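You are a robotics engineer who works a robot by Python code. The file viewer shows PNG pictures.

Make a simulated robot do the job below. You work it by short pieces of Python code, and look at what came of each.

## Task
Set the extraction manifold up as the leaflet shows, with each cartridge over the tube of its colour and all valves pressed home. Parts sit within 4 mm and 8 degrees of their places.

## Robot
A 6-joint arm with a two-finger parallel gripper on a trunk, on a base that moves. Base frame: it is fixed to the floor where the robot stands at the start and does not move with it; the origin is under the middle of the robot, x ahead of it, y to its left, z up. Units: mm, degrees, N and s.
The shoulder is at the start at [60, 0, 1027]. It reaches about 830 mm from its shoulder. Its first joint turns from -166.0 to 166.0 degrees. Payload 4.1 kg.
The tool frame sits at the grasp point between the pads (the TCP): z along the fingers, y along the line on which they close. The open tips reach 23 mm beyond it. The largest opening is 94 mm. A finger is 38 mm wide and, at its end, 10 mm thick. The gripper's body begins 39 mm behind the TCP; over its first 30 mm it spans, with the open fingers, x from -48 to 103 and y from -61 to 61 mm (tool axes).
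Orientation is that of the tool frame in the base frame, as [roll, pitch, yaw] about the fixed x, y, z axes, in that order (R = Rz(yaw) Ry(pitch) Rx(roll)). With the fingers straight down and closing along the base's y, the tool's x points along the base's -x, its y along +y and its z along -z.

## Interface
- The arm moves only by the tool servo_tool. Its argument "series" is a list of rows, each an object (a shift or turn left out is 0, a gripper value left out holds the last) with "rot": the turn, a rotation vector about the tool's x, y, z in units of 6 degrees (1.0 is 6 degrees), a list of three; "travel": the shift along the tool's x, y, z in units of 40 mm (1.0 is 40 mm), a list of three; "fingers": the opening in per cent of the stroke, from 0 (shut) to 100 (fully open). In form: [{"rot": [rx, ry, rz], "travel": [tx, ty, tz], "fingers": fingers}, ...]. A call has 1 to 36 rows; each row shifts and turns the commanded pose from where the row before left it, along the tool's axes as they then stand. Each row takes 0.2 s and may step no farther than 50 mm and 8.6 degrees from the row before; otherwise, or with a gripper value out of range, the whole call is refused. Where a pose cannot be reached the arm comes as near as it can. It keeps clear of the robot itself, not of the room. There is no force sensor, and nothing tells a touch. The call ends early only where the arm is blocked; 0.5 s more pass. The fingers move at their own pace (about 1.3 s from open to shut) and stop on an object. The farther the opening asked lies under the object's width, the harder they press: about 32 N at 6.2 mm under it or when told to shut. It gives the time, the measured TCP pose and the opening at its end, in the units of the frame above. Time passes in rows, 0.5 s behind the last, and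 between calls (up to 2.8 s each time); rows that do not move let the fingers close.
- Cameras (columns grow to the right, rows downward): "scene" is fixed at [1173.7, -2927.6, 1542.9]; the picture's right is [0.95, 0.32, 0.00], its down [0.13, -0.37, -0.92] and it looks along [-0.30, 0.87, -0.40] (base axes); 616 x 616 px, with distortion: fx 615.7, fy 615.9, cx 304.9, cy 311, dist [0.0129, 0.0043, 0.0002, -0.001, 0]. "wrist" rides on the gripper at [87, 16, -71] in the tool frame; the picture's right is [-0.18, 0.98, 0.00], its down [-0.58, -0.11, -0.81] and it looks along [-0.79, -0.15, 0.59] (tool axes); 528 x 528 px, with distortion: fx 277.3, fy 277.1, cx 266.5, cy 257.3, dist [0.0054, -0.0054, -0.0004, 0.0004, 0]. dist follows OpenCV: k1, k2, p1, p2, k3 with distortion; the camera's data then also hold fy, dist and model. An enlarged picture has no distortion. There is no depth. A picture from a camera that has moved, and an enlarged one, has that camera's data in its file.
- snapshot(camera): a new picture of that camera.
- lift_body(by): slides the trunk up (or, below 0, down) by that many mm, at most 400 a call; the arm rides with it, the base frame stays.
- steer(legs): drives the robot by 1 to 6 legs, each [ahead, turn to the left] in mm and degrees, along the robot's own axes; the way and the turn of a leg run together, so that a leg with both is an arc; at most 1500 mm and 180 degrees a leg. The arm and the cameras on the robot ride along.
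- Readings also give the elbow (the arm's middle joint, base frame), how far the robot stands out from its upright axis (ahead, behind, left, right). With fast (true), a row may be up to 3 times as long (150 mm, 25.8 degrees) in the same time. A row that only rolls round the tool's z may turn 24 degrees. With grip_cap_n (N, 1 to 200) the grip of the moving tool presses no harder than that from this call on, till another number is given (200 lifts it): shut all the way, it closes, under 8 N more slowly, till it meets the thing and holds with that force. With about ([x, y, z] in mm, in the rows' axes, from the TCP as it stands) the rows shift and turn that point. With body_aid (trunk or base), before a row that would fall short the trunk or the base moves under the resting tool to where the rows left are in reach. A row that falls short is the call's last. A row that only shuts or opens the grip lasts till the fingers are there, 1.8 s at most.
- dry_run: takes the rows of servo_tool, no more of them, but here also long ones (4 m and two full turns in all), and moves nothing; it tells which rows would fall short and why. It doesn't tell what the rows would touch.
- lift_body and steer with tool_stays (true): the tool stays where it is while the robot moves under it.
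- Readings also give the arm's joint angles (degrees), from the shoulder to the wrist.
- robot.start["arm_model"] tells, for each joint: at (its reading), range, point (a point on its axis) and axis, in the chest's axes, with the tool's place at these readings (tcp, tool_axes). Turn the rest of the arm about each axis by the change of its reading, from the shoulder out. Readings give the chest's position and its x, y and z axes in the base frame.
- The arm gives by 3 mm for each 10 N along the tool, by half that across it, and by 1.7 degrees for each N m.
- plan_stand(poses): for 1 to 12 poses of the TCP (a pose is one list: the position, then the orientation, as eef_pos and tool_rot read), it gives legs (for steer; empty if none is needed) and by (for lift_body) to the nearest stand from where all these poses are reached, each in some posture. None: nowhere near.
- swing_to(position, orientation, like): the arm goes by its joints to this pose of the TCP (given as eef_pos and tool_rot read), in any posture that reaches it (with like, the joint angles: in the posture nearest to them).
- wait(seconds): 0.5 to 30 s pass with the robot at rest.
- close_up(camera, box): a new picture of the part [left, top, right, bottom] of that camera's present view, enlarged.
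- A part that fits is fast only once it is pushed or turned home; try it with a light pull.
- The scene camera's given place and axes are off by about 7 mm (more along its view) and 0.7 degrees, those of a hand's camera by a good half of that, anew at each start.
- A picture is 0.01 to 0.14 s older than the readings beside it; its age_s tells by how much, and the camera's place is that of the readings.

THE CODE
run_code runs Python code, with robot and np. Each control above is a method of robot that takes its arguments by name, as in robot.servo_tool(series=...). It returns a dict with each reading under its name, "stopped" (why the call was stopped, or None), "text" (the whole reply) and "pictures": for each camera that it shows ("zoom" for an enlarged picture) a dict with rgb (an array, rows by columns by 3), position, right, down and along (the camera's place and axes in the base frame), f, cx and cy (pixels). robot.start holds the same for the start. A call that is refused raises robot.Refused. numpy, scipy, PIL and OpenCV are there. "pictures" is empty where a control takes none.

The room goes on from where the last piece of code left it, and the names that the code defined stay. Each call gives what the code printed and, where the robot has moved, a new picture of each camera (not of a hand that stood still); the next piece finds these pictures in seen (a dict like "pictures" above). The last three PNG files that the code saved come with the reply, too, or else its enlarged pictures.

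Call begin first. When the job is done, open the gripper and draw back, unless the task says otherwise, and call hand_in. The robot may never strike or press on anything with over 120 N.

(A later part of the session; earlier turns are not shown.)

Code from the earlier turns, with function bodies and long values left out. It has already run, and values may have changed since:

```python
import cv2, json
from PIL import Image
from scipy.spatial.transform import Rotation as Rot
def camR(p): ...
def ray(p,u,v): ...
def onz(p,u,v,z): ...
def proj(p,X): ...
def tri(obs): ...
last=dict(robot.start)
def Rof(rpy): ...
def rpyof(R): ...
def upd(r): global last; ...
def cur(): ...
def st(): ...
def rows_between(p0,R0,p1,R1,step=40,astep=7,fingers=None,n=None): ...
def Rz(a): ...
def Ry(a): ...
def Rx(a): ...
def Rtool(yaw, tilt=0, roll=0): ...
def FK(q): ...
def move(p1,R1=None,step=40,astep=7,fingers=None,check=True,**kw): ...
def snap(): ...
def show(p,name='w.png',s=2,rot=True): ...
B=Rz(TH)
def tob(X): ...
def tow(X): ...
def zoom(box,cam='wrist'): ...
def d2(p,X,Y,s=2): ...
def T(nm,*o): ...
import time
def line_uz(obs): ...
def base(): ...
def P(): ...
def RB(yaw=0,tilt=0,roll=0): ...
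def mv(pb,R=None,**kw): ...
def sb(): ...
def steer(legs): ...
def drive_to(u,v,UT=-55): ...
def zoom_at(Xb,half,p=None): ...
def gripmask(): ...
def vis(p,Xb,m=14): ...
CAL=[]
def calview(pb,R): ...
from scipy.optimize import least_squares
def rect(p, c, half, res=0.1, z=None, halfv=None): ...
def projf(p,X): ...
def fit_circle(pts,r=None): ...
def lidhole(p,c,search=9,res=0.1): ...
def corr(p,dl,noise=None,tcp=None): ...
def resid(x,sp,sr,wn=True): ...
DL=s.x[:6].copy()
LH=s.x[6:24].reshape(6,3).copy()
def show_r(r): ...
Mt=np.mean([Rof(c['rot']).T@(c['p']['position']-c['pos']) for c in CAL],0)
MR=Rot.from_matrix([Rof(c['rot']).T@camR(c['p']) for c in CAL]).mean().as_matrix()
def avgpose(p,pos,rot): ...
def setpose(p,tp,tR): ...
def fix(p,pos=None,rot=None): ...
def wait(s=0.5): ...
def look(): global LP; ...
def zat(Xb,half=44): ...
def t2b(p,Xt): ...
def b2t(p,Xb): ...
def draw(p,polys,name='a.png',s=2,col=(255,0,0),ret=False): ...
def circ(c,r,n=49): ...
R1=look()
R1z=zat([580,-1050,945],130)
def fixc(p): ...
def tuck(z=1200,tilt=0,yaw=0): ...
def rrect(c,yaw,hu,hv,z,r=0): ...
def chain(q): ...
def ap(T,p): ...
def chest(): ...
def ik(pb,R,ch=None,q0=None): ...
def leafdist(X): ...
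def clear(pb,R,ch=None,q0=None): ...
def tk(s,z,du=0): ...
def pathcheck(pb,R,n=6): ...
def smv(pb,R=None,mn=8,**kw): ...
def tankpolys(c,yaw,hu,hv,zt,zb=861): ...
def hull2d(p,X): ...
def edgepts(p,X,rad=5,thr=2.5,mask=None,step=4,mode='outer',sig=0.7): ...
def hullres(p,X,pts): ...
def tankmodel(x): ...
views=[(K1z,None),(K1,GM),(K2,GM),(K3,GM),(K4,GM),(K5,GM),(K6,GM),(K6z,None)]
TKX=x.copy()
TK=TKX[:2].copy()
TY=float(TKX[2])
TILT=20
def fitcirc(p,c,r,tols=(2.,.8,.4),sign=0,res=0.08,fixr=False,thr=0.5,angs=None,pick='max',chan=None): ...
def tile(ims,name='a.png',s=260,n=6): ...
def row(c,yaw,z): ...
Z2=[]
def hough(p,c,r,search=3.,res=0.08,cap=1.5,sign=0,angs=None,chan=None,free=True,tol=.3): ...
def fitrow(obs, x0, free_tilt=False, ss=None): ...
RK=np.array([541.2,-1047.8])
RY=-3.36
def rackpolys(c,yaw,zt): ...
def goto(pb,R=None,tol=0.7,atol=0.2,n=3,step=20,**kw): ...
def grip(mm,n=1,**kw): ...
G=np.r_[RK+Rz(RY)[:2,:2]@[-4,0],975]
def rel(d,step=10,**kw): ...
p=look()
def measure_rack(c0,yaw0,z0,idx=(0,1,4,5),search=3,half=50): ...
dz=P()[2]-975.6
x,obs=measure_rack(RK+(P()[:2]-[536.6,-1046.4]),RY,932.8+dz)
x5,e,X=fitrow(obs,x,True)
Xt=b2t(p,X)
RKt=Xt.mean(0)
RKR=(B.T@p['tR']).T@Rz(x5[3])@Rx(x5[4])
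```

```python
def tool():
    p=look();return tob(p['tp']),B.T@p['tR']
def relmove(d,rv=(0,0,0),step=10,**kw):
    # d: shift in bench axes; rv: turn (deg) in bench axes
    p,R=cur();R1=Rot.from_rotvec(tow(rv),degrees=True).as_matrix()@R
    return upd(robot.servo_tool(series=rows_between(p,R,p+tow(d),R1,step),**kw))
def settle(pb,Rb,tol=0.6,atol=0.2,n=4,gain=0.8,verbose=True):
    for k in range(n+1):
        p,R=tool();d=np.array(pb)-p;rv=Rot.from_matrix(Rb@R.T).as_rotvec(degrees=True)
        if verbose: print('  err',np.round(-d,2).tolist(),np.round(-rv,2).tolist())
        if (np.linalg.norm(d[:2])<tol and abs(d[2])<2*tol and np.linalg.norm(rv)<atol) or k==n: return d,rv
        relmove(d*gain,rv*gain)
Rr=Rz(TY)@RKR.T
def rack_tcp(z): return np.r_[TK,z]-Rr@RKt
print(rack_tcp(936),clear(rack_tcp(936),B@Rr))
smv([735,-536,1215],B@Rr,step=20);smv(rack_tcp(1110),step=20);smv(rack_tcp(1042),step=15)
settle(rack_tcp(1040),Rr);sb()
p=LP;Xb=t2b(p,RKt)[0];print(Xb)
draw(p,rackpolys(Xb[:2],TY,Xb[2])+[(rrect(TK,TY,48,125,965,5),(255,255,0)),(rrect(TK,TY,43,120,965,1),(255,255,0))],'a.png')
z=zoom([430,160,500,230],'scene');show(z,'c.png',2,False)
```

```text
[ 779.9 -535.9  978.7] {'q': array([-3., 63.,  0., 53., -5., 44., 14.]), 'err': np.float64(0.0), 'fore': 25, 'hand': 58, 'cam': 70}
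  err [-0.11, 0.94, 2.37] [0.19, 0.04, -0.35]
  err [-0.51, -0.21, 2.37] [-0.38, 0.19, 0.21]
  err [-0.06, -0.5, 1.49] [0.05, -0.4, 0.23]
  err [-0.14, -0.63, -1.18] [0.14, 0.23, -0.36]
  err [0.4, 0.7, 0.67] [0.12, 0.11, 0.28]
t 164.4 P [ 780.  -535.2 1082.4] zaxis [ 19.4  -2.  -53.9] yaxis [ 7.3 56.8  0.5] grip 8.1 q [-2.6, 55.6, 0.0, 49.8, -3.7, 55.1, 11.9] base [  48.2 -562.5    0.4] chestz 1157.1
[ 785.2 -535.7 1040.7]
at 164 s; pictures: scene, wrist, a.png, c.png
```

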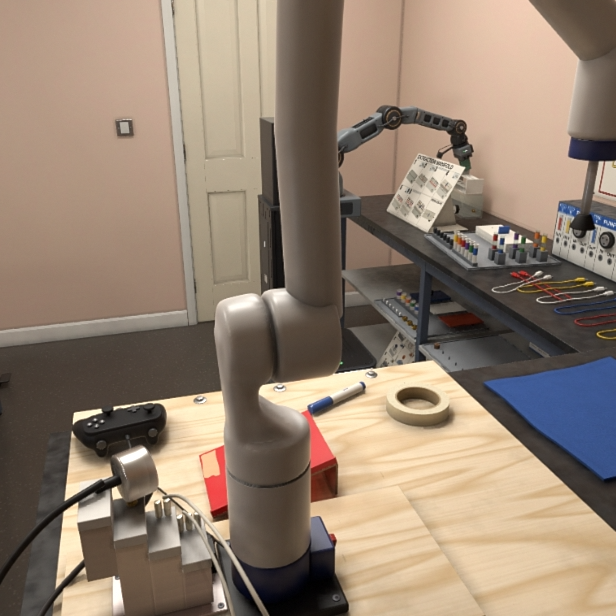

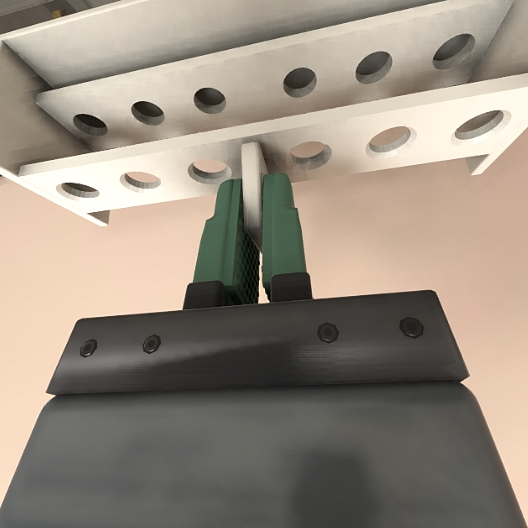

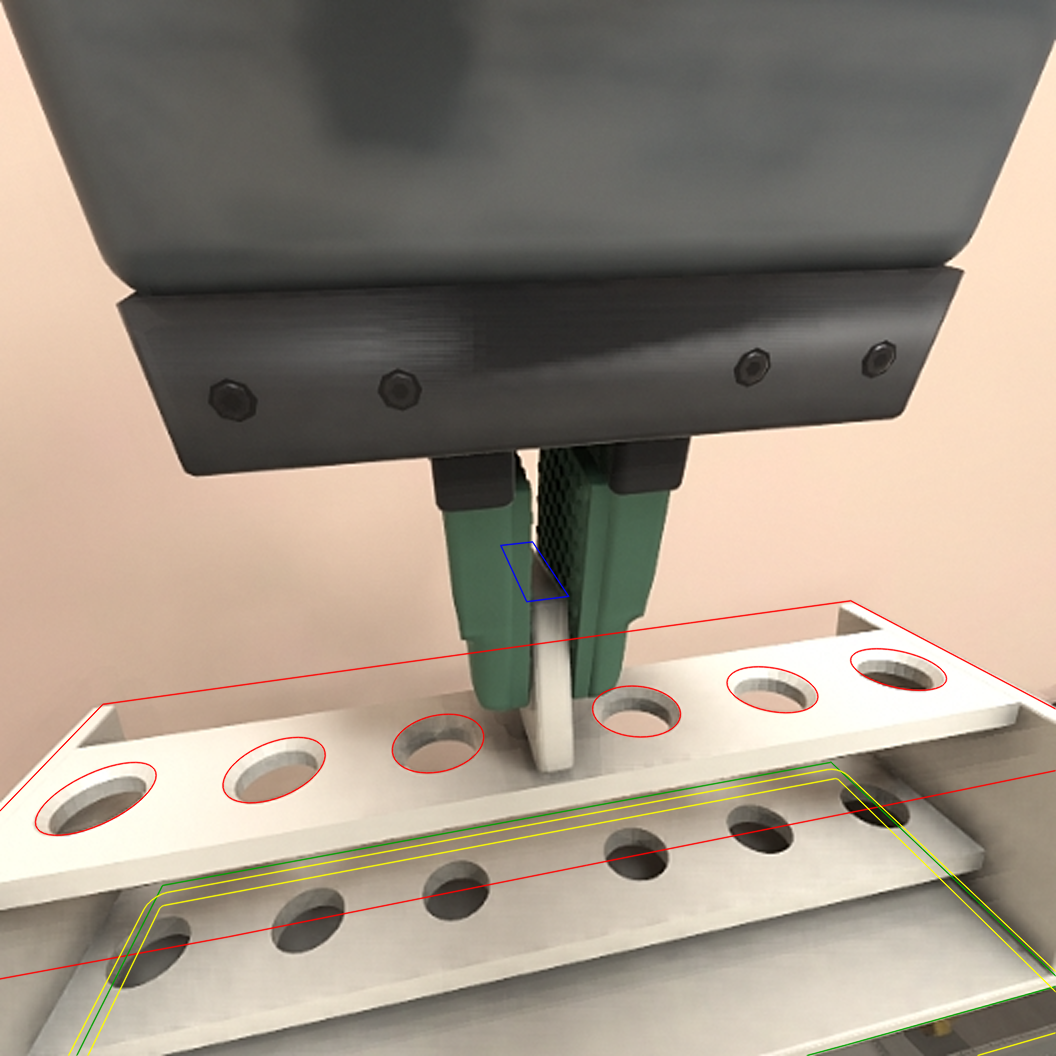

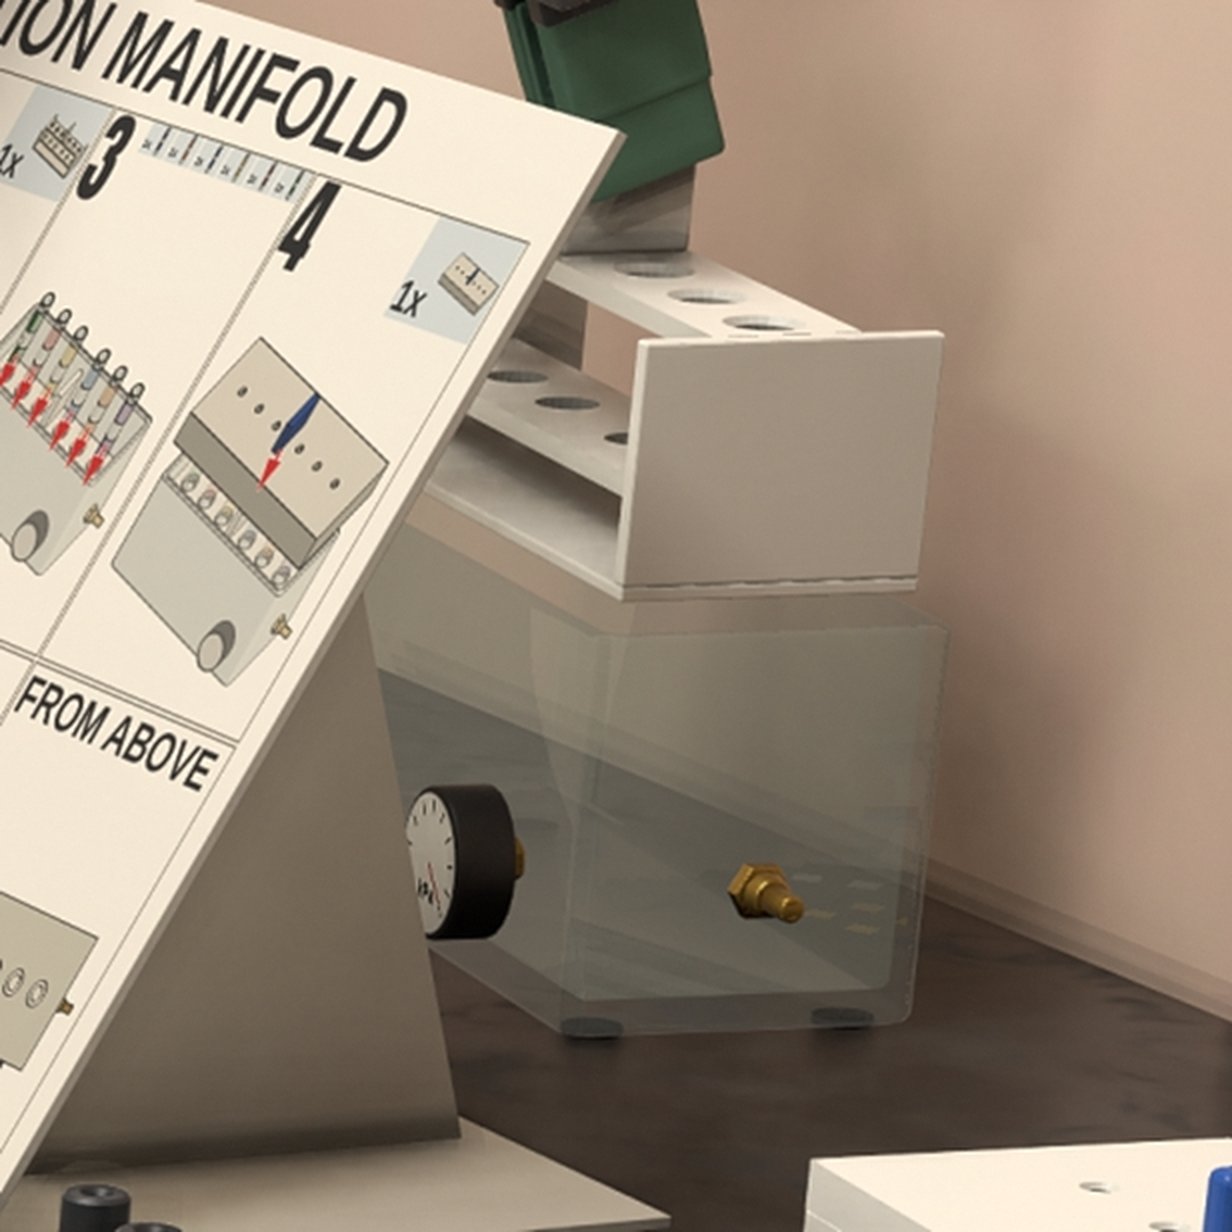

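```python
def stepto(pb,Rb,step=3,lat=0.6,label=''):
    p,R=tool();d=np.array(pb)-p;rv=Rot.from_matrix(Rb@R.T).as_rotvec(degrees=True)
    d[:2]*=lat
    relmove(d,rv*0.5,step)
    p,R=tool();e=p-pb;print(label,'err',np.round(e,2).tolist(),np.round(Rot.from_matrix(R@Rb.T).as_rotvec(degrees=True),2).tolist(),'grip',last['grip_width']);return e
for zz in (1033,1026,1015,990,965,948):
    e=stepto(rack_tcp(zz),Rr,step=2 if zz>1020 else 4,label=zz)
    if e[2]>2.5: print('contact?');break
p=LP;Xb=t2b(p,RKt)[0]
draw(p,rackpolys(Xb[:2],TY,Xb[2])+[(rrect(TK,TY,48,125,965,5),(255,255,0))],'a.png')
z=zoom([410,120,510,220],'scene');show(z,'c.png',2,False)
```

```text
1033 err [-0.23, 0.25, -1.71] [0.03, -0.34, -0.27] grip 8.1
1026 err [-1.37, -0.37, 0.09] [-0.06, -0.22, 0.21] grip 8.1
1015 err [0.6, 0.33, 0.57] [0.19, 0.28, 0.23] grip 8.1
990 err [-0.18, -0.03, 0.43] [-0.47, -0.06, -0.31] grip 8.1
965 err [0.71, -0.51, -1.05] [-0.28, 0.09, -0.2] grip 8.1
948 err [0.21, 1.62, 2.0] [0.07, -0.11, 0.16] grip 8.1
at 172 s; pictures: scene, wrist, a.png, c.png
```

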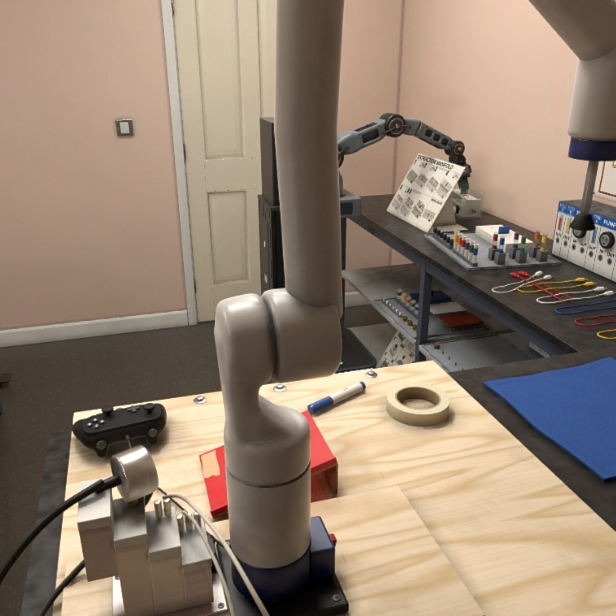

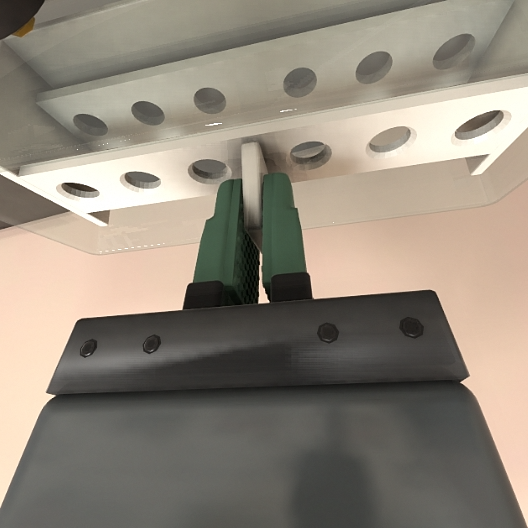

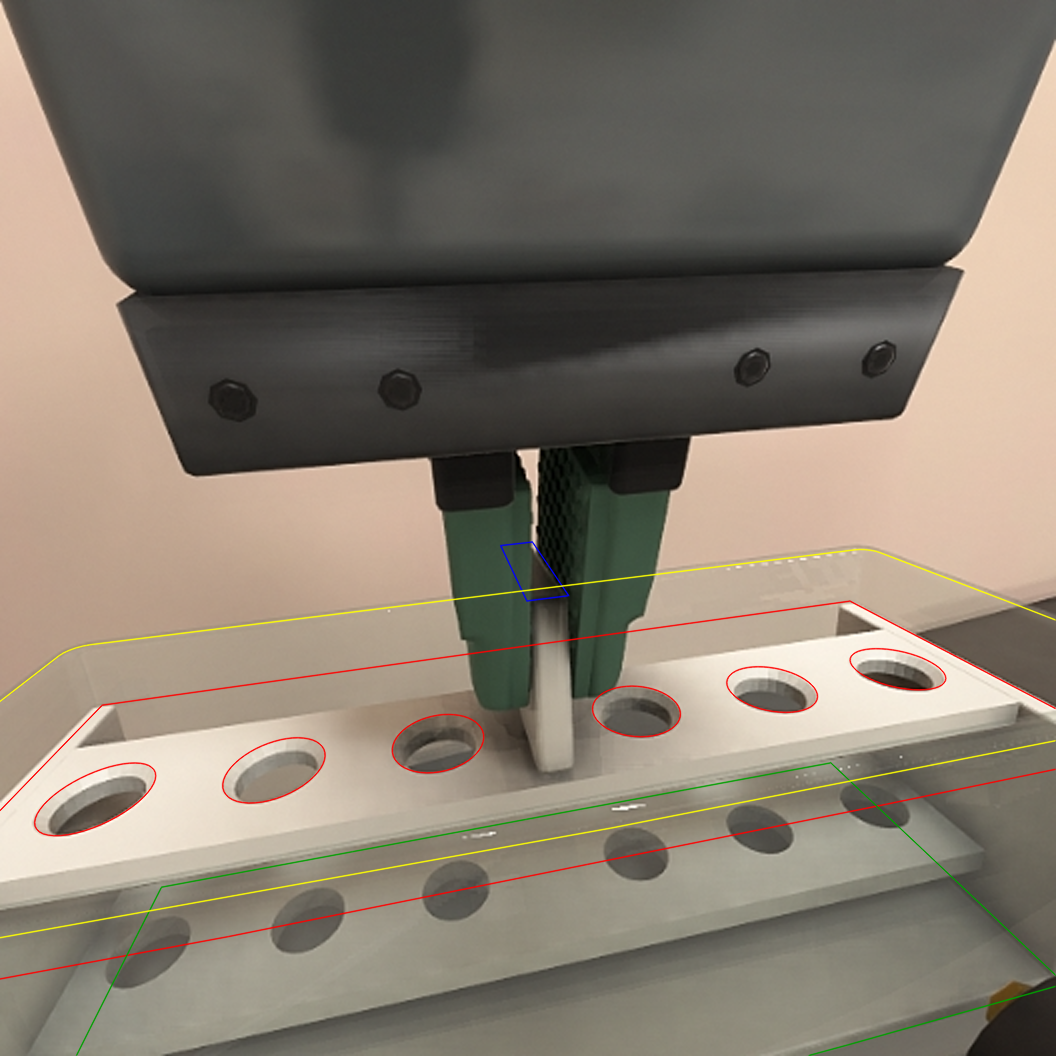

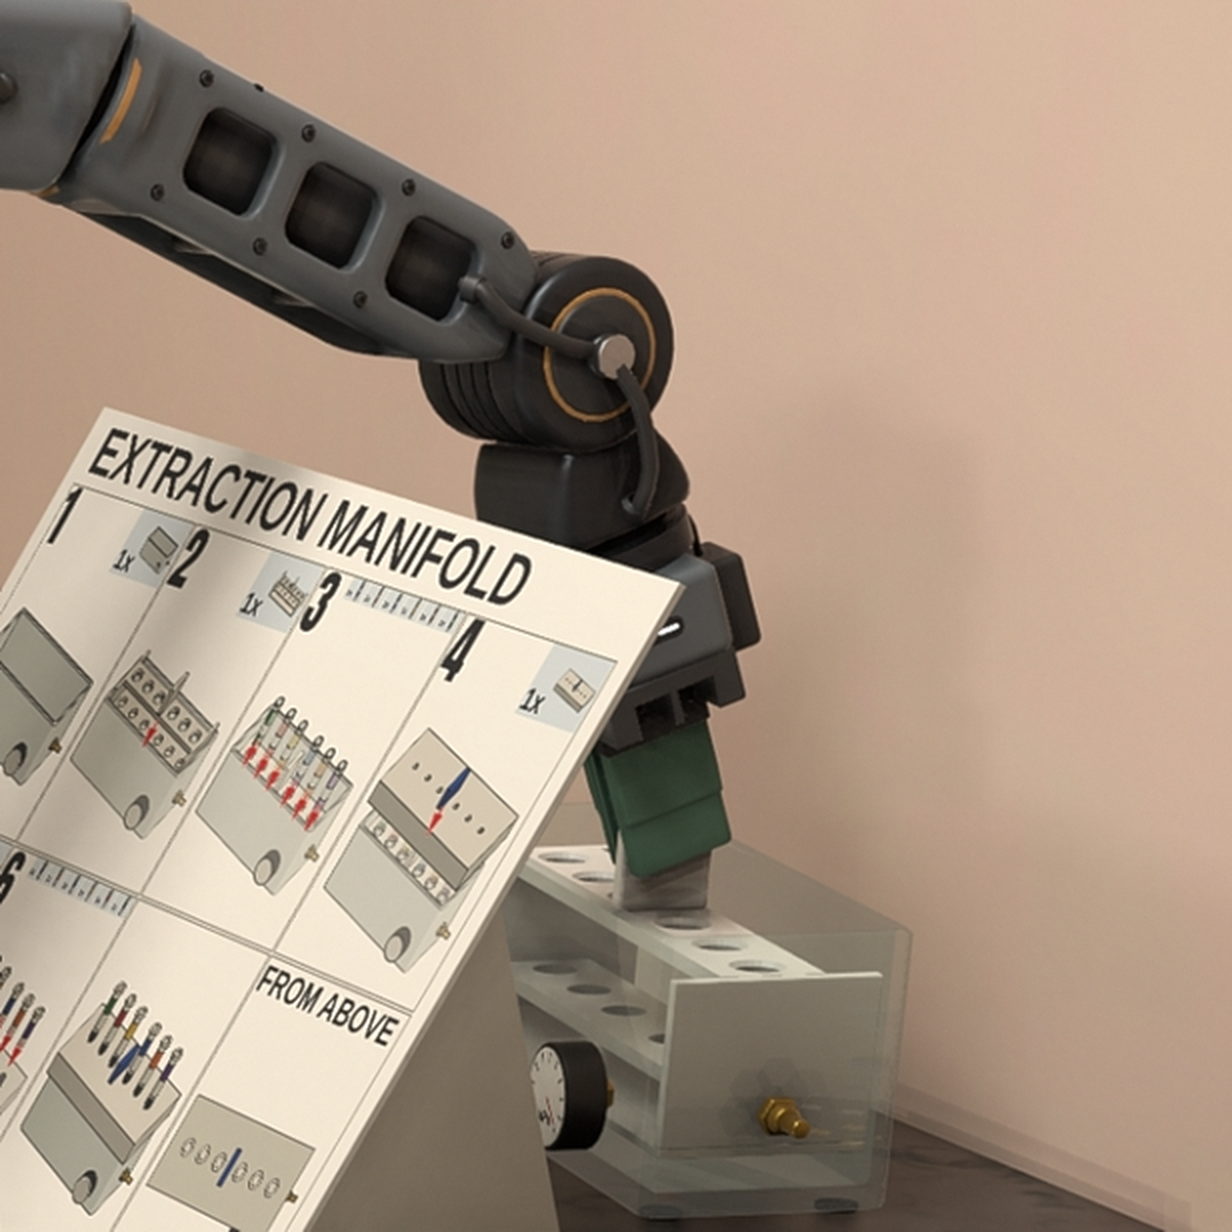

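```python
for zz in (941,937,934,931):
    e=stepto(rack_tcp(zz),Rr,step=1.5,label=zz)
    if e[2]>2.2: print('contact?');break
p=LP;Xb=t2b(p,RKt)[0];print(Xb)
z=zoom([435,180,495,230],'scene');show(z,'c.png',2,False)
```

```text
941 err [-0.93, -0.26, -1.8] [0.11, -0.02, 0.09] grip 8.1
937 err [0.23, -0.65, 0.66] [0.11, -0.02, 0.11] grip 8.1
934 err [0.05, -0.52, 1.98] [-0.27, 0.05, 0.19] grip 8.1
931 err [0.0, -0.59, 4.99] [-0.26, 0.04, 0.14] grip 8.1
contact?
[ 784.8 -537.3  936. ]
at 177 s; pictures: scene, wrist, c.png
```

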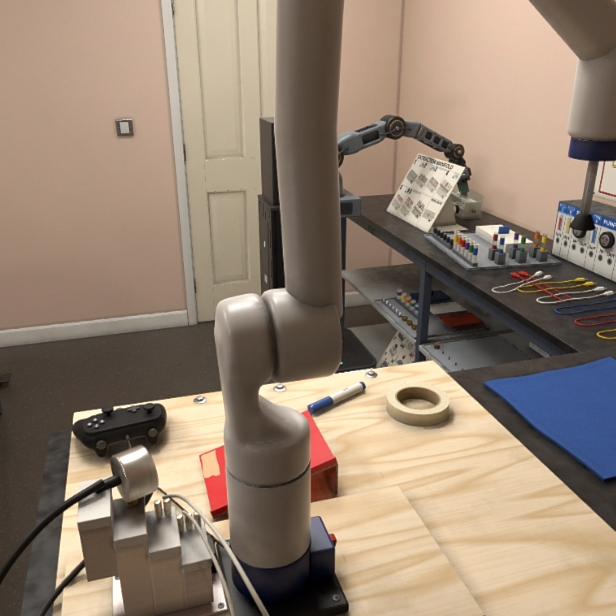

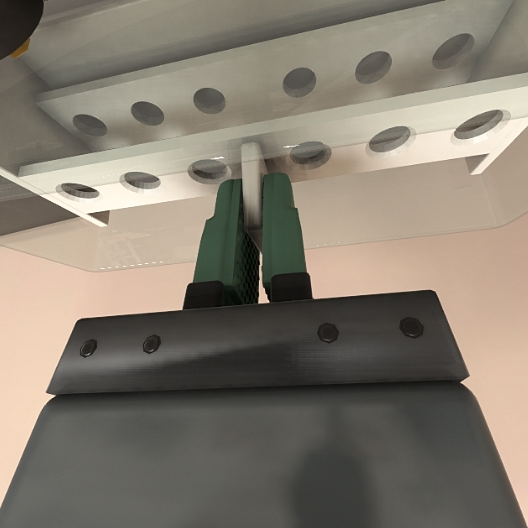

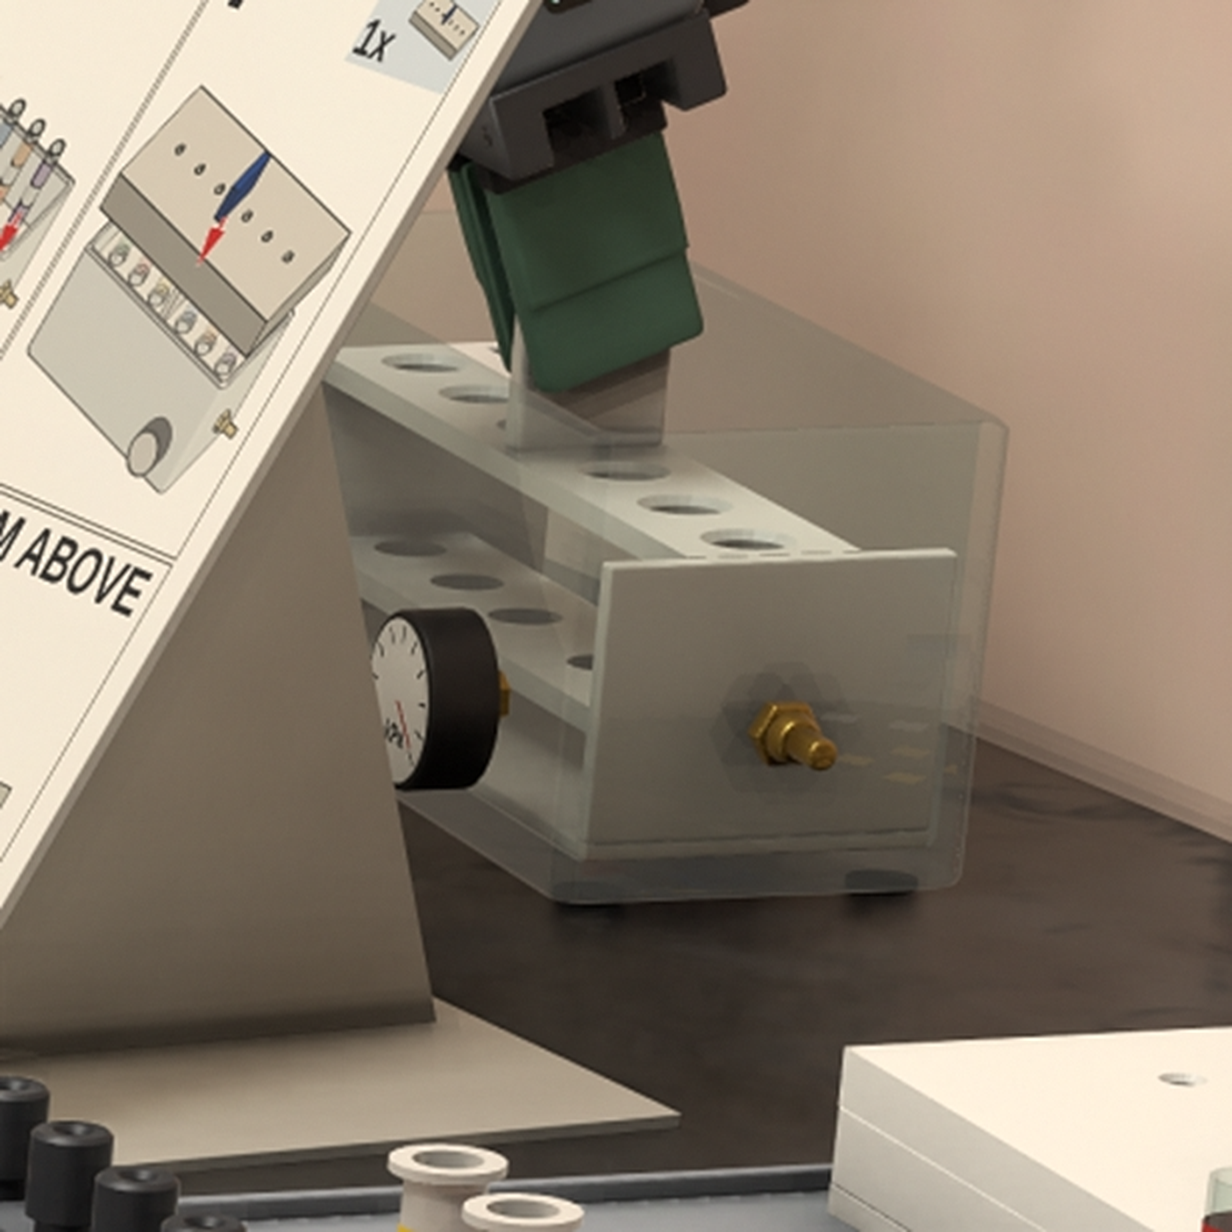

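```python
p0,_=tool();relmove([0,0,2]);p1,_=tool();print(p1-p0)
if p1[2]-p0[2]<0.7:
    relmove([0,0,2]);p1,_=tool();print(p1-p0)
print(grip(30,2));p1,_=tool();print(p1-p0)
rel([0,0,50],10);smv(tk(0,1050,-8));wait();sb();p=look()
x,obs=measure_rack(TK,TY,936,idx=range(6));x5,e,X=fitrow(obs,x,True);print(np.round(x5,2).tolist(),e)
draw(p,rackpolys(x[:2],x[3],x[2])+[(rrect(TK,TY,48,125,965,5),(255,255,0))],'b.png')
```

```text
[-0.  0. -0.]
[-0.  0. -0.]
29.7
[ 1.1  0.6 -2.8]
t 181.3 P [ 775.3 -536.8 1050.7] zaxis [ 19.4  -2.3 -53.9] yaxis [ 7.7 56.8  0.4] grip 29.7 q [-2.5, 56.4, 0.0, 54.0, -4.2, 50.0, 12.9] base [  47.8 -560.7    0.4] chestz 1157.5
0 [ 796.8 -442.   936. ] 10.52 0.02 0.76
1 [ 792.5 -477.7  936. ] 10.54 0.018 0.85
2 [ 788.2 -513.5  936. ] 10.55 0.022 0.87
3 [ 782.5 -561.4  936. ] 10.58 0.04 0.9
4 [ 778.1 -597.4  936. ] 10.59 0.035 0.77
5 [ 773.8 -633.5  936. ] 10.61 0.04 0.81
rack [784.82, -537.42, 936.69, -6.88] 0.24
[784.89, -537.31, 936.61, -7.07, -0.28] 0.011106716979339471
at 181 s; pictures: scene, wrist, a.png, b.png
```

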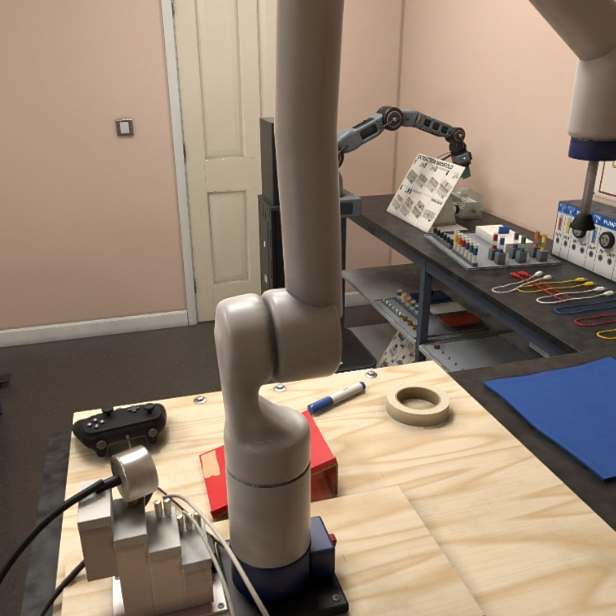

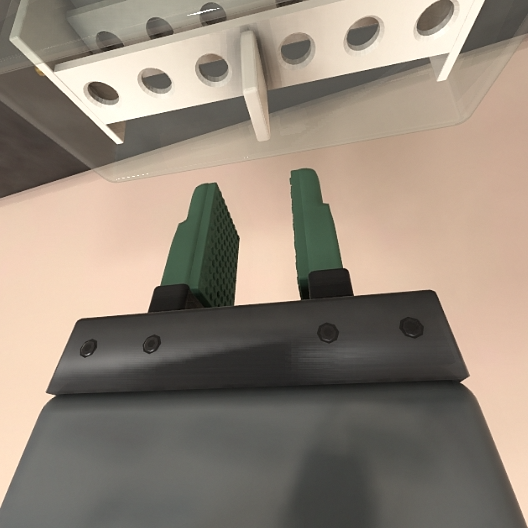

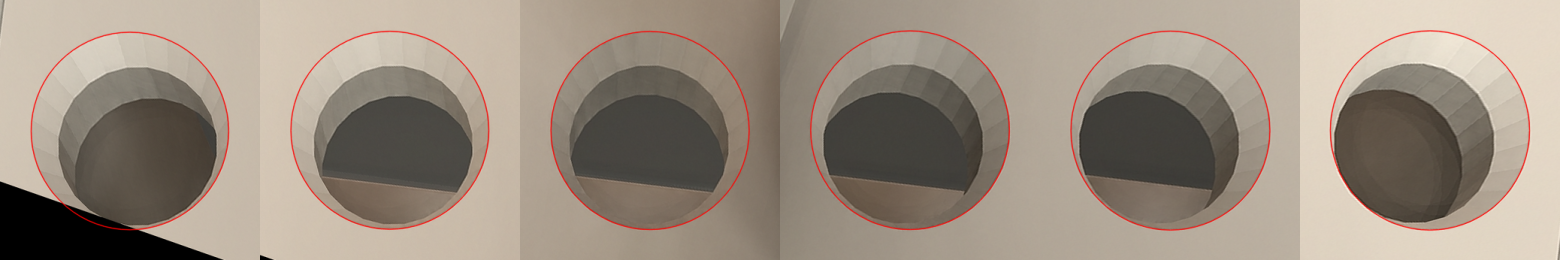

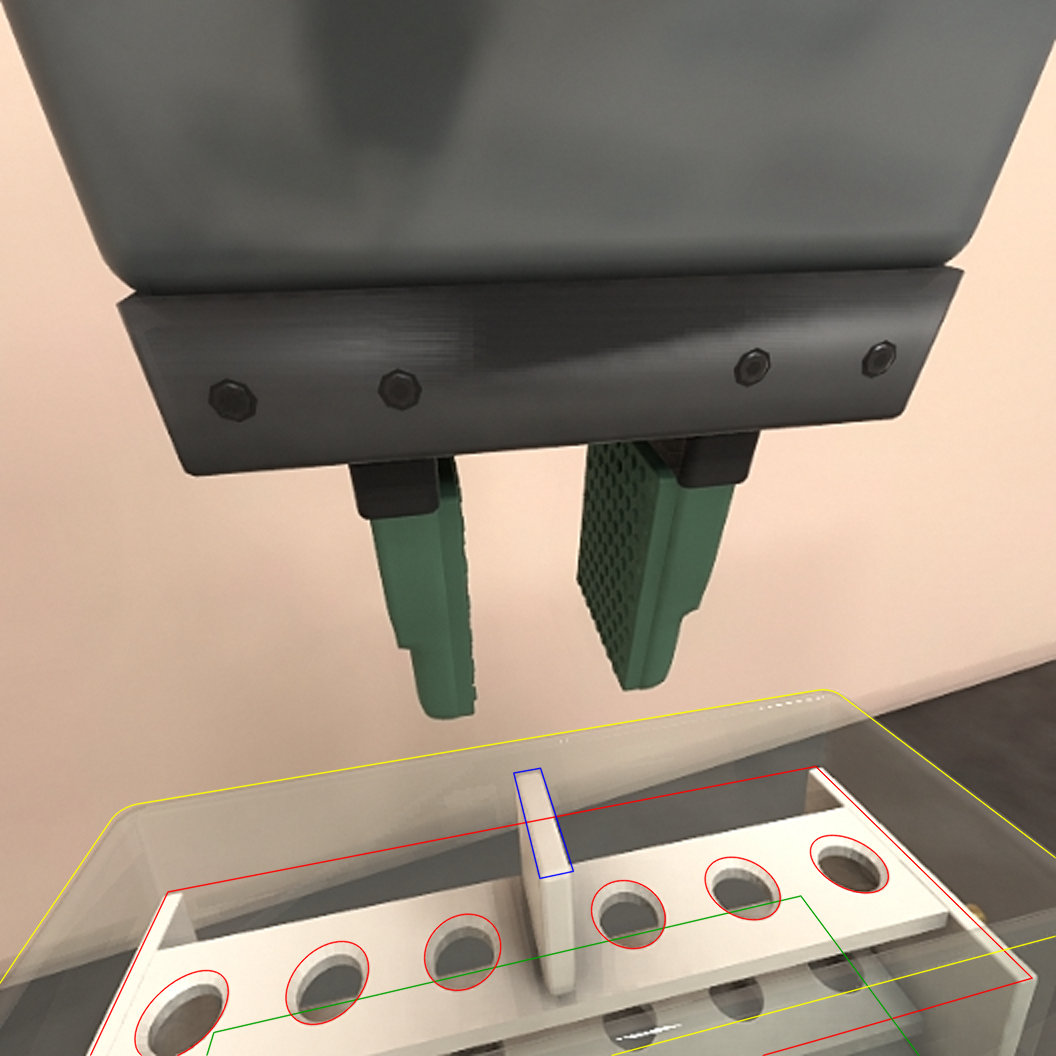

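```python
DL0=DL.copy()
def mount(dl): return Mt+MR@dl[:3], MR@Rot.from_rotvec(dl[3:],degrees=True).as_matrix()
t0_,R0_=mount(DL0);XcHand=(Xt-t0_)@R0_
VIEWS=[]   # (group, tp, tR, [(i, normalised xy, dist)])
def addview(g,ob):
    p=ob[0][0];L=[]
    for z,i,c in ob:
        Xc=(tow(c)-z['position'])@camR(z);L.append((i,Xc[:2]/Xc[2],np.linalg.norm(Xc)))
    VIEWS.append((g,p['tp'],p['tR'],L))
for vi,c in enumerate(CAL):
    ob=[]
    for i,z in c['zc'].items():
        cc,R,e,im,sc=hough(z,LH[i],4.78,2.5)
        if R is not None and abs(R-4.78)<.08 and e<0.04 and sc>0.55: ob.append((z,i,cc))
    print(len(ob),end=' ');addview(0,ob)
addview(1,[(z,i,hough(z,h,10.6)[0]) for i,(z,h) in enumerate(zip(Z2,row([541.1,-1048.1],-3.36,933)))])
addview(1,[(R1z,i,hough(R1z,h,10.55)[0]) for i,h in enumerate(row([541.3,-1046.4],-3.36,932.4)) if 1<=i<=4])
addview(2,obs)
G0=np.array([[*LH.mean(0),-5.5],[541.2,-1047.3,932.6,-3.4],[784.9,-537.3,936.6,-7.1]])
def ba(x,hand=True,sp=.4,sr=.06):
    dl=x[:6];Gs=x[6:18].reshape(3,4);N=x[18:].reshape(-1,6);t,Rm=mount(dl);out=[]
    for (g,tp,tR,L),n in zip(VIEWS,N):
        X=tow(row(Gs[g,:2],Gs[g,3],Gs[g,2]));R=Rot.from_rotvec(n[3:],degrees=True).as_matrix()@tR
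        Xc=((X-tp-n[:3])@R-t)@Rm
        for i,xy,d in L: out+=list((Xc[i,:2]/Xc[i,2]-xy)*d/0.04)
    out+=list((N[:,:3]/sp).ravel())+list((N[:,3:]/sr).ravel())+list(dl[:3]/2.5)+list(dl[3:]/0.3)
    if hand:
        Xh=XcHand@Rm.T+t;d=np.degrees((Xh[0]-Xh[5])/192);out+=[d[0]/0.08,d[2]/0.08,Xh[:,1].mean()/0.15]
    return np.array(out)
for hand in (False,True):
    s=least_squares(ba,np.r_[DL0,G0.ravel(),np.zeros(6*len(VIEWS))],args=(hand,));x=s.x
    sd=np.sqrt(np.diag(np.linalg.inv(s.jac.T@s.jac)));N=x[18:].reshape(-1,6);t,Rm=mount(x[:6]);Xh=XcHand@Rm.T+t
    with np.printoptions(precision=2):
        print('\n',x[:6],sd[:6],'cost',2*s.cost,len(s.fun)-len(x));print(x[6:18].reshape(3,4));print('N',N.std(0),'hand',np.degrees((Xh[0]-Xh[5])/192),Xh.mean(0),'t',t)
with np.printoptions(precision=2): print(N)
```

```text
5 6 6 6 5 2 4 6 6 5 4 5 5 
 [ 2.14 -0.54 -1.86  0.32  0.08 -0.3 ] [0.32 0.6  0.37 0.04 0.09 0.05] cost 77.9133618809261 150
[[  682.57 -1043.1    899.9     -5.83]
 [  541.18 -1046.93   932.34    -3.77]
 [  784.91  -536.82   936.25    -7.32]]
N [0.41 0.38 0.3  0.02 0.02 0.04] hand [ 0.26 57.3   0.08] [10.2  -0.09 42.15] t [ 88.04  18.88 -71.98]

 [ 2.48 -0.56 -1.85  0.32 -0.05 -0.23] [0.18 0.6  0.37 0.04 0.05 0.04] cost 83.68679159671537 153
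[[  682.59 -1043.17   899.87    -5.97]
 [  541.21 -1046.85   932.32    -3.92]
 [  784.93  -536.73   936.23    -7.46]]
N [0.42 0.4  0.3  0.02 0.02 0.04] hand [ 0.12 57.3   0.09] [10.2   0.03 42.17] t [ 87.99  19.21 -71.96]
[[-1.31  0.42  0.02  0.    0.06  0.04]
 [ 0.42  0.22  0.12  0.02 -0.02 -0.07]
 [-0.02 -0.48  0.6  -0.03 -0.01 -0.02]
 [ 0.3   0.25  0.09 -0.01 -0.03  0.04]
 [ 0.21 -0.43  0.15 -0.01 -0.01 -0.01]
 [ 0.04 -0.2  -0.08 -0.    0.   -0.06]
 [-0.31 -0.3  -0.05 -0.05  0.01  0.03]
 [ 0.17  0.16  0.34  0.04 -0.01 -0.  ]
 [-0.07  0.62 -0.8   0.02  0.01  0.04]
 [ 0.61 -0.63 -0.03 -0.04 -0.04  0.05]
 [ 0.09  0.24  0.07 -0.   -0.02 -0.  ]
 [-0.04  0.14 -0.43  0.02  0.02 -0.02]
 [-0.1  -0.   -0.01 -0.05 -0.02  0.01]
 [-0.37  0.62 -0.22 -0.01 -0.    0.03]
 [ 0.37 -0.62  0.22  0.    0.   -0.03]
 [-0.   -0.   -0.    0.02  0.01 -0.  ]]
at 181 s; pictures: none, as the robot has not moved
```

```python
DL=x[:6].copy();LID0=x[6:10].copy();RACK=x[14:18].copy()
re=lambda p:setpose(p,p['tp'],p['tR'])
views=[(re(p),m) for p,m in views];xx=TKX.copy()
for rad in (4,2.5):
    E=[edgepts(p,tankmodel(xx),rad,mask=m) for p,m in views]
    s=least_squares(lambda x:np.concatenate([hullres(p,tankmodel(x),e) for (p,m),e in zip(views,E)]),xx,loss='cauchy',f_scale=.6);xx=s.x
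print(np.round(xx,2).tolist(),np.median(abs(s.fun)));TKX=xx.copy();TK=xx[:2].copy();TY=float(xx[2])
def locate(ROW,r,idx,search=2.5,half=44,out=None,sign=0):
    # ROW = (u,v,z,yaw). returns offset (true - apparent) of the row, i.e. the correction of the tool position
    obs=[];ims=[];Hs=row(ROW[:2],ROW[3],ROW[2])
    for i in idx:
        z=zat(Hs[i],half);c,R,e,im,sc=hough(z,Hs[i],r,search,sign=sign);ims.append(im)
        if R is not None and abs(R-r)<0.03*r+.05 and sc>0.4: obs.append((z,i,c))
        else: print('   hole',i,'rejected',R,e,sc)
    if out: tile(ims,out,n=len(ims))
    uv=[projf(p,tow(c))[0] for p,i,c in obs]
    f=lambda d:np.concatenate([(projf(p,tow(Hs[i]-d))[0]-q)*np.linalg.norm(tow(Hs[i])-p['position'])/p['f'] for (p,i,c),q in zip(obs,uv)]+[d/0.5*0.03])
    s=least_squares(f,np.zeros(3));return s.x,np.abs(s.fun).max(),len(obs)
def truepos():
    p,R=tool();d,e,n=locate(RACK,10.5,(1,4));return p+d,R,d,e
t0=time.time()
pp,RR,d,e=truepos();print(pp,d,e)
for dd in ([0,0,0],[1,0,0],[1,0,0],[-1,0,0],[-1,0,0],[0,1,0],[0,1,0],[0,-1,0],[0,-1,0],[0,0,-3],[0,0,-3],[0,0,-3],[0,0,-10],[.3,0,0],[0,.3,0],[0,0,19]):
    relmove(dd,step=3);p2,R2_,d,e=truepos()
    with np.printoptions(precision=2): print(dd,'actual',p2-pp,'rot',Rot.from_matrix(R2_@RR.T).as_rotvec(degrees=True),'reading corr',d,round(e,2))
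    pp,RR=p2,R2_
print(time.time()-t0)
```

```text
[785.47, -536.06, -7.69, 48.04, 125.07, 964.0, 866.46] 0.48557962899357676
[ 775.2 -536.7 1050.6] [ 0.  0. -0.] 0.01131311652664894
[0, 0, 0] actual [ 0.04  0.01 -0.09] rot [-0.  0. -0.] reading corr [-0.02  0.03 -0.  ] 0.01
[1, 0, 0] actual [0.83 0.6  0.47] rot [0.03 0.03 0.06] reading corr [-0.13  0.3  -0.07] 0.05
[1, 0, 0] actual [ 0.83 -0.4   0.15] rot [ 0.   -0.08 -0.08] reading corr [-1.38  0.21  0.33] 0.08
[-1, 0, 0] actual [-0.88  0.3  -0.12] rot [-0.05  0.01  0.02] reading corr [0.12 0.02 0.26] 0.03
[-1, 0, 0] actual [-0.87  0.33  0.02] rot [ 0.07 -0.02 -0.  ] reading corr [-0.35 -0.33  0.28] 0.05
[0, 1, 0] actual [-0.4   1.2   0.59] rot [-0.03  0.04  0.03] reading corr [-0.36  0.51 -0.03] 0.03
[0, 1, 0] actual [ 0.4   0.77 -0.35] rot [-0.03 -0.03 -0.04] reading corr [ 0.06 -0.27  0.  ] 0.02
[0, -1, 0] actual [-0.12 -0.78 -0.15] rot [-0.03  0.05  0.04] reading corr [-0.87  0.26  0.08] 0.06
[0, -1, 0] actual [-0.25 -1.04  1.04] rot [ 0.06 -0.04  0.02] reading corr [ 0.14 -1.08  0.82] 0.06
[0, 0, -3] actual [-0.02  0.17 -3.53] rot [-0.05  0.   -0.  ] reading corr [-0.13 -0.99  0.42] 0.06
[0, 0, -3] actual [ 0.05  0.04 -2.93] rot [ 0.04 -0.01 -0.04] reading corr [-0.37 -0.2   0.19] 0.04
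[0, 0, -3] actual [-0.36 -0.8  -3.57] rot [-0.03  0.05  0.08] reading corr [-0.3   0.05  0.6 ] 0.09
[0, 0, -10] actual [  0.15   0.57 -10.47] rot [ 0.   -0.   -0.05] reading corr [-0.05  0.47  0.32] 0.03
[0.3, 0, 0] actual [-0.03 -0.11  0.25] rot [ 0.   -0.01 -0.  ] reading corr [-0.03  0.45  0.36] 0.04
[0, 0.3, 0] actual [ 0.07 -0.02  0.15] rot [ 0.   -0.01 -0.  ] reading corr [0.03 0.43 0.29] 0.04
[0, 0, 19] actual [ 0.96  0.44 19.39] rot [-0.02  0.03 -0.04] reading corr [0.34 0.39 0.78] 0.05
54.637078523635864
at 191 s; pictures: scene, wrist, 442_zoom.png, 445_zoom.png, 446_zoom.png
```

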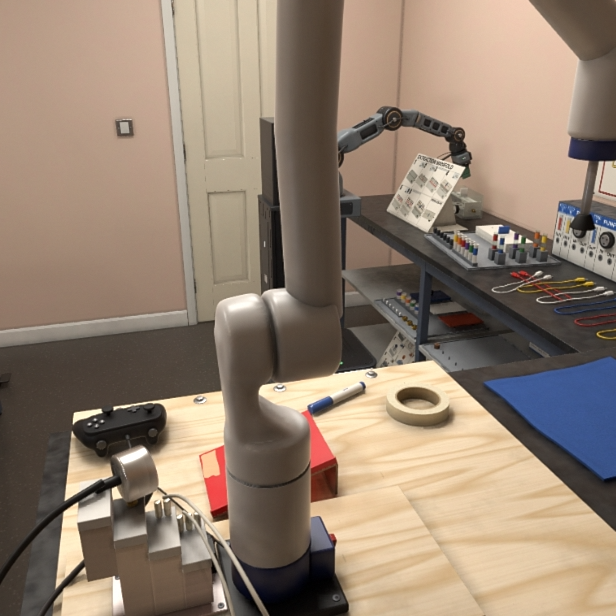

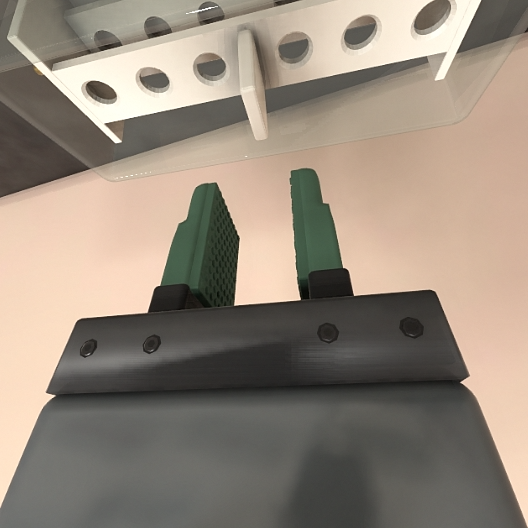

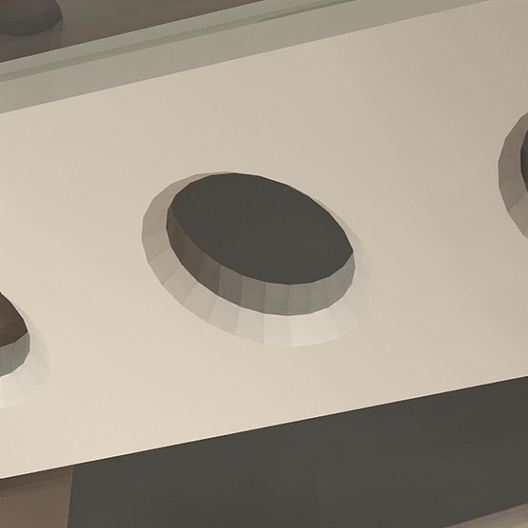

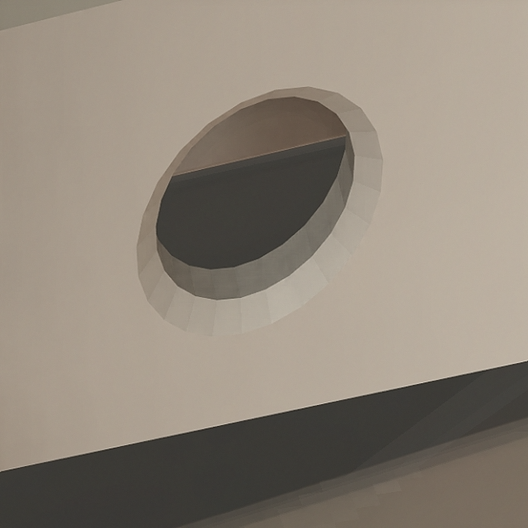

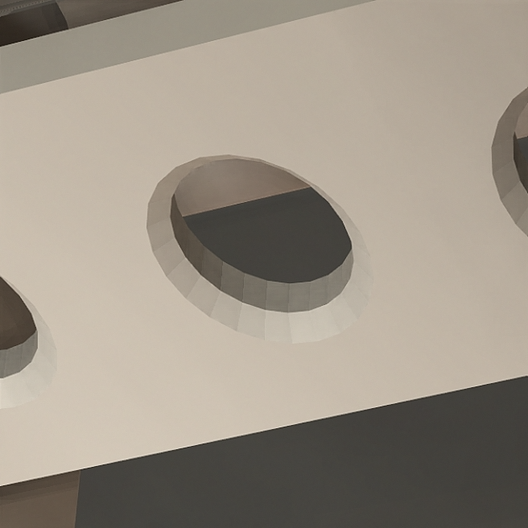

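```python
def planeview(p,o,ex,ey,w,h,res=0.1,grid=5):
    # o: bench point at the image centre; ex: image right; ey: image down
    n=int(h/res)+1;m=int(w/res)+1
    jj,ii=np.meshgrid(np.arange(m)*res-w/2,np.arange(n)*res-h/2)
    X=tow(np.array(o)+jj.ravel()[:,None]*np.array(ex)+ii.ravel()[:,None]*np.array(ey));uv=projf(p,X).astype(np.float32)
    im=cv2.remap(p['rgb'],uv[:,0].reshape(n,m),uv[:,1].reshape(n,m),cv2.INTER_CUBIC)
    if grid:
        ov=im.copy()
        for g in np.arange(-200,201,grid):
            x=int(round((g+w/2)/res));y=int(round((g+h/2)/res));c=(255,0,0) if g==0 else (255,255,0)
            if 0<=x<m: cv2.line(ov,(x,0),(x,n),c,1);cv2.putText(im,str(g),(x+2,12),0,.4,(0,0,255),1)
            if 0<=y<n: cv2.line(ov,(0,y),(m,y),c,1);cv2.putText(im,str(g),(2,y-2),0,.4,(0,0,255),1)
        im=cv2.addWeighted(im,.7,ov,.3,0)
    return im
p=look();Rb=B.T@p['tR'];o=t2b(p,[19,0,0])[0]
z=zat(t2b(p,[19,0,-3])[0],110)
Image.fromarray(planeview(z,o,-Rb[:,1],Rb[:,2],80,80,0.08)).save('a.png')
Rk=Rz(RACK[3]);c=np.r_[RACK[:2],RACK[2]+20]-18*Rk[:,0]
z=zat(c+[10,0,0],70)
Image.fromarray(planeview(z,c,-Rk[:,1],[0,0,-1],40,70,0.07)).save('b.png')
```

```text
at 191 s; pictures: a.png, b.png
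```

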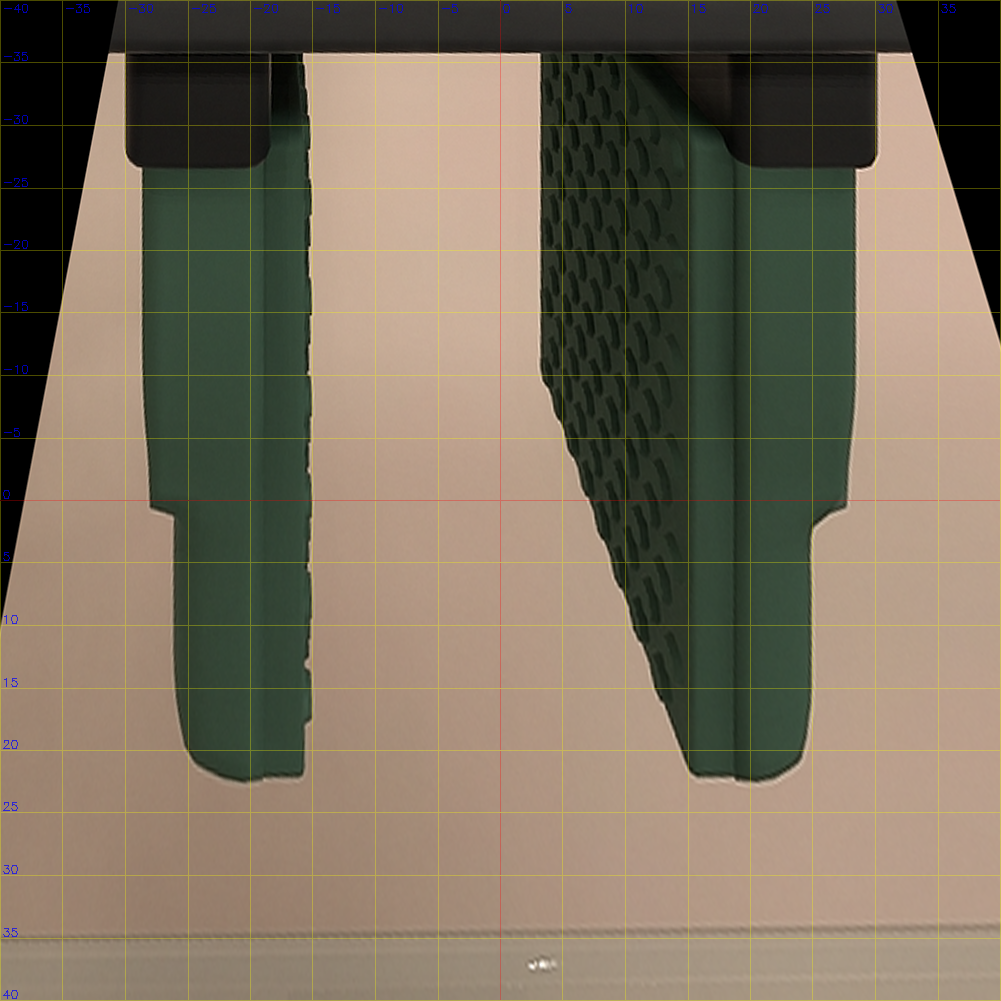

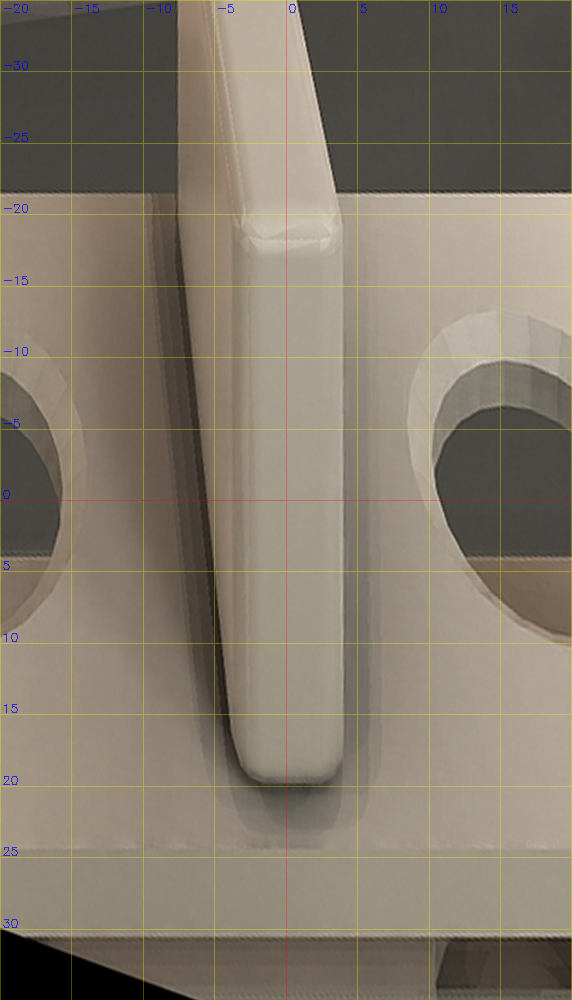

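```python
def leave_tank(zt=1240):
    p=P();smv([max(p[0],772),p[1],max(1150,p[2])],step=25);smv([700,p[1],zt],step=30)
    u,v,h=base();smv([u+390,v,zt],RB(0,TILT),step=35)
def leave_tray(zt=1240):
    u,v,h=base();smv([u+390,v,zt],RB(0,TILT),step=35)
leave_tank();sb();drive_to(45,-1230);sb()
TUBES={'red':[528.5,-1224.6],'blue':[525.2,-1277.6],'purple':[608.4,-1233.3],'green':[604,-1284.6],'orange':[688,-1241],'yellow':[682.3,-1289.7]}
grip(60)
smv([500,-1250,1060],RB(0,10));wait();sb();A1=look();show(A1,'a.png')
A1z={k:zat([*TUBES[k],935],60) for k in TUBES}
tile([z['rgb'][::-1,::-1] for z in A1z.values()],'b.png',528,3)
```

```text
t 195.6 P [ 438.6 -559.8 1240.2] zaxis [ 19.7   0.3 -53.8] yaxis [ 0.2 57.3  0.4] grip 29.7 q [0.5, -18.4, 0.0, 124.4, 0.5, 53.9, -0.1] base [  47.6 -560.7    0.4] chestz 1157.5
base [   43.5 -1230.9    -0.1]
t 210.1 P [  434.3 -1232.2  1242. ] zaxis [ 19.8   0.1 -53.8] yaxis [ 0.7 57.3  0.4] grip 29.7 q [0.5, -18.3, 0.0, 124.3, 0.4, 53.9, 0.0] base [   43.5 -1230.9    -0.1] chestz 1156.6
t 213.2 P [  499.1 -1251.   1059.5] zaxis [ 10.    0.2 -56.4] yaxis [ 0.2 57.3  0.2] grip 59.7 q [3.0, 13.3, 0.0, 123.3, 1.2, 33.5, -3.9] base [   45.9 -1230.8    -0.1] chestz 1156.2
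at 213 s; pictures: scene, wrist, a.png, b.png
```

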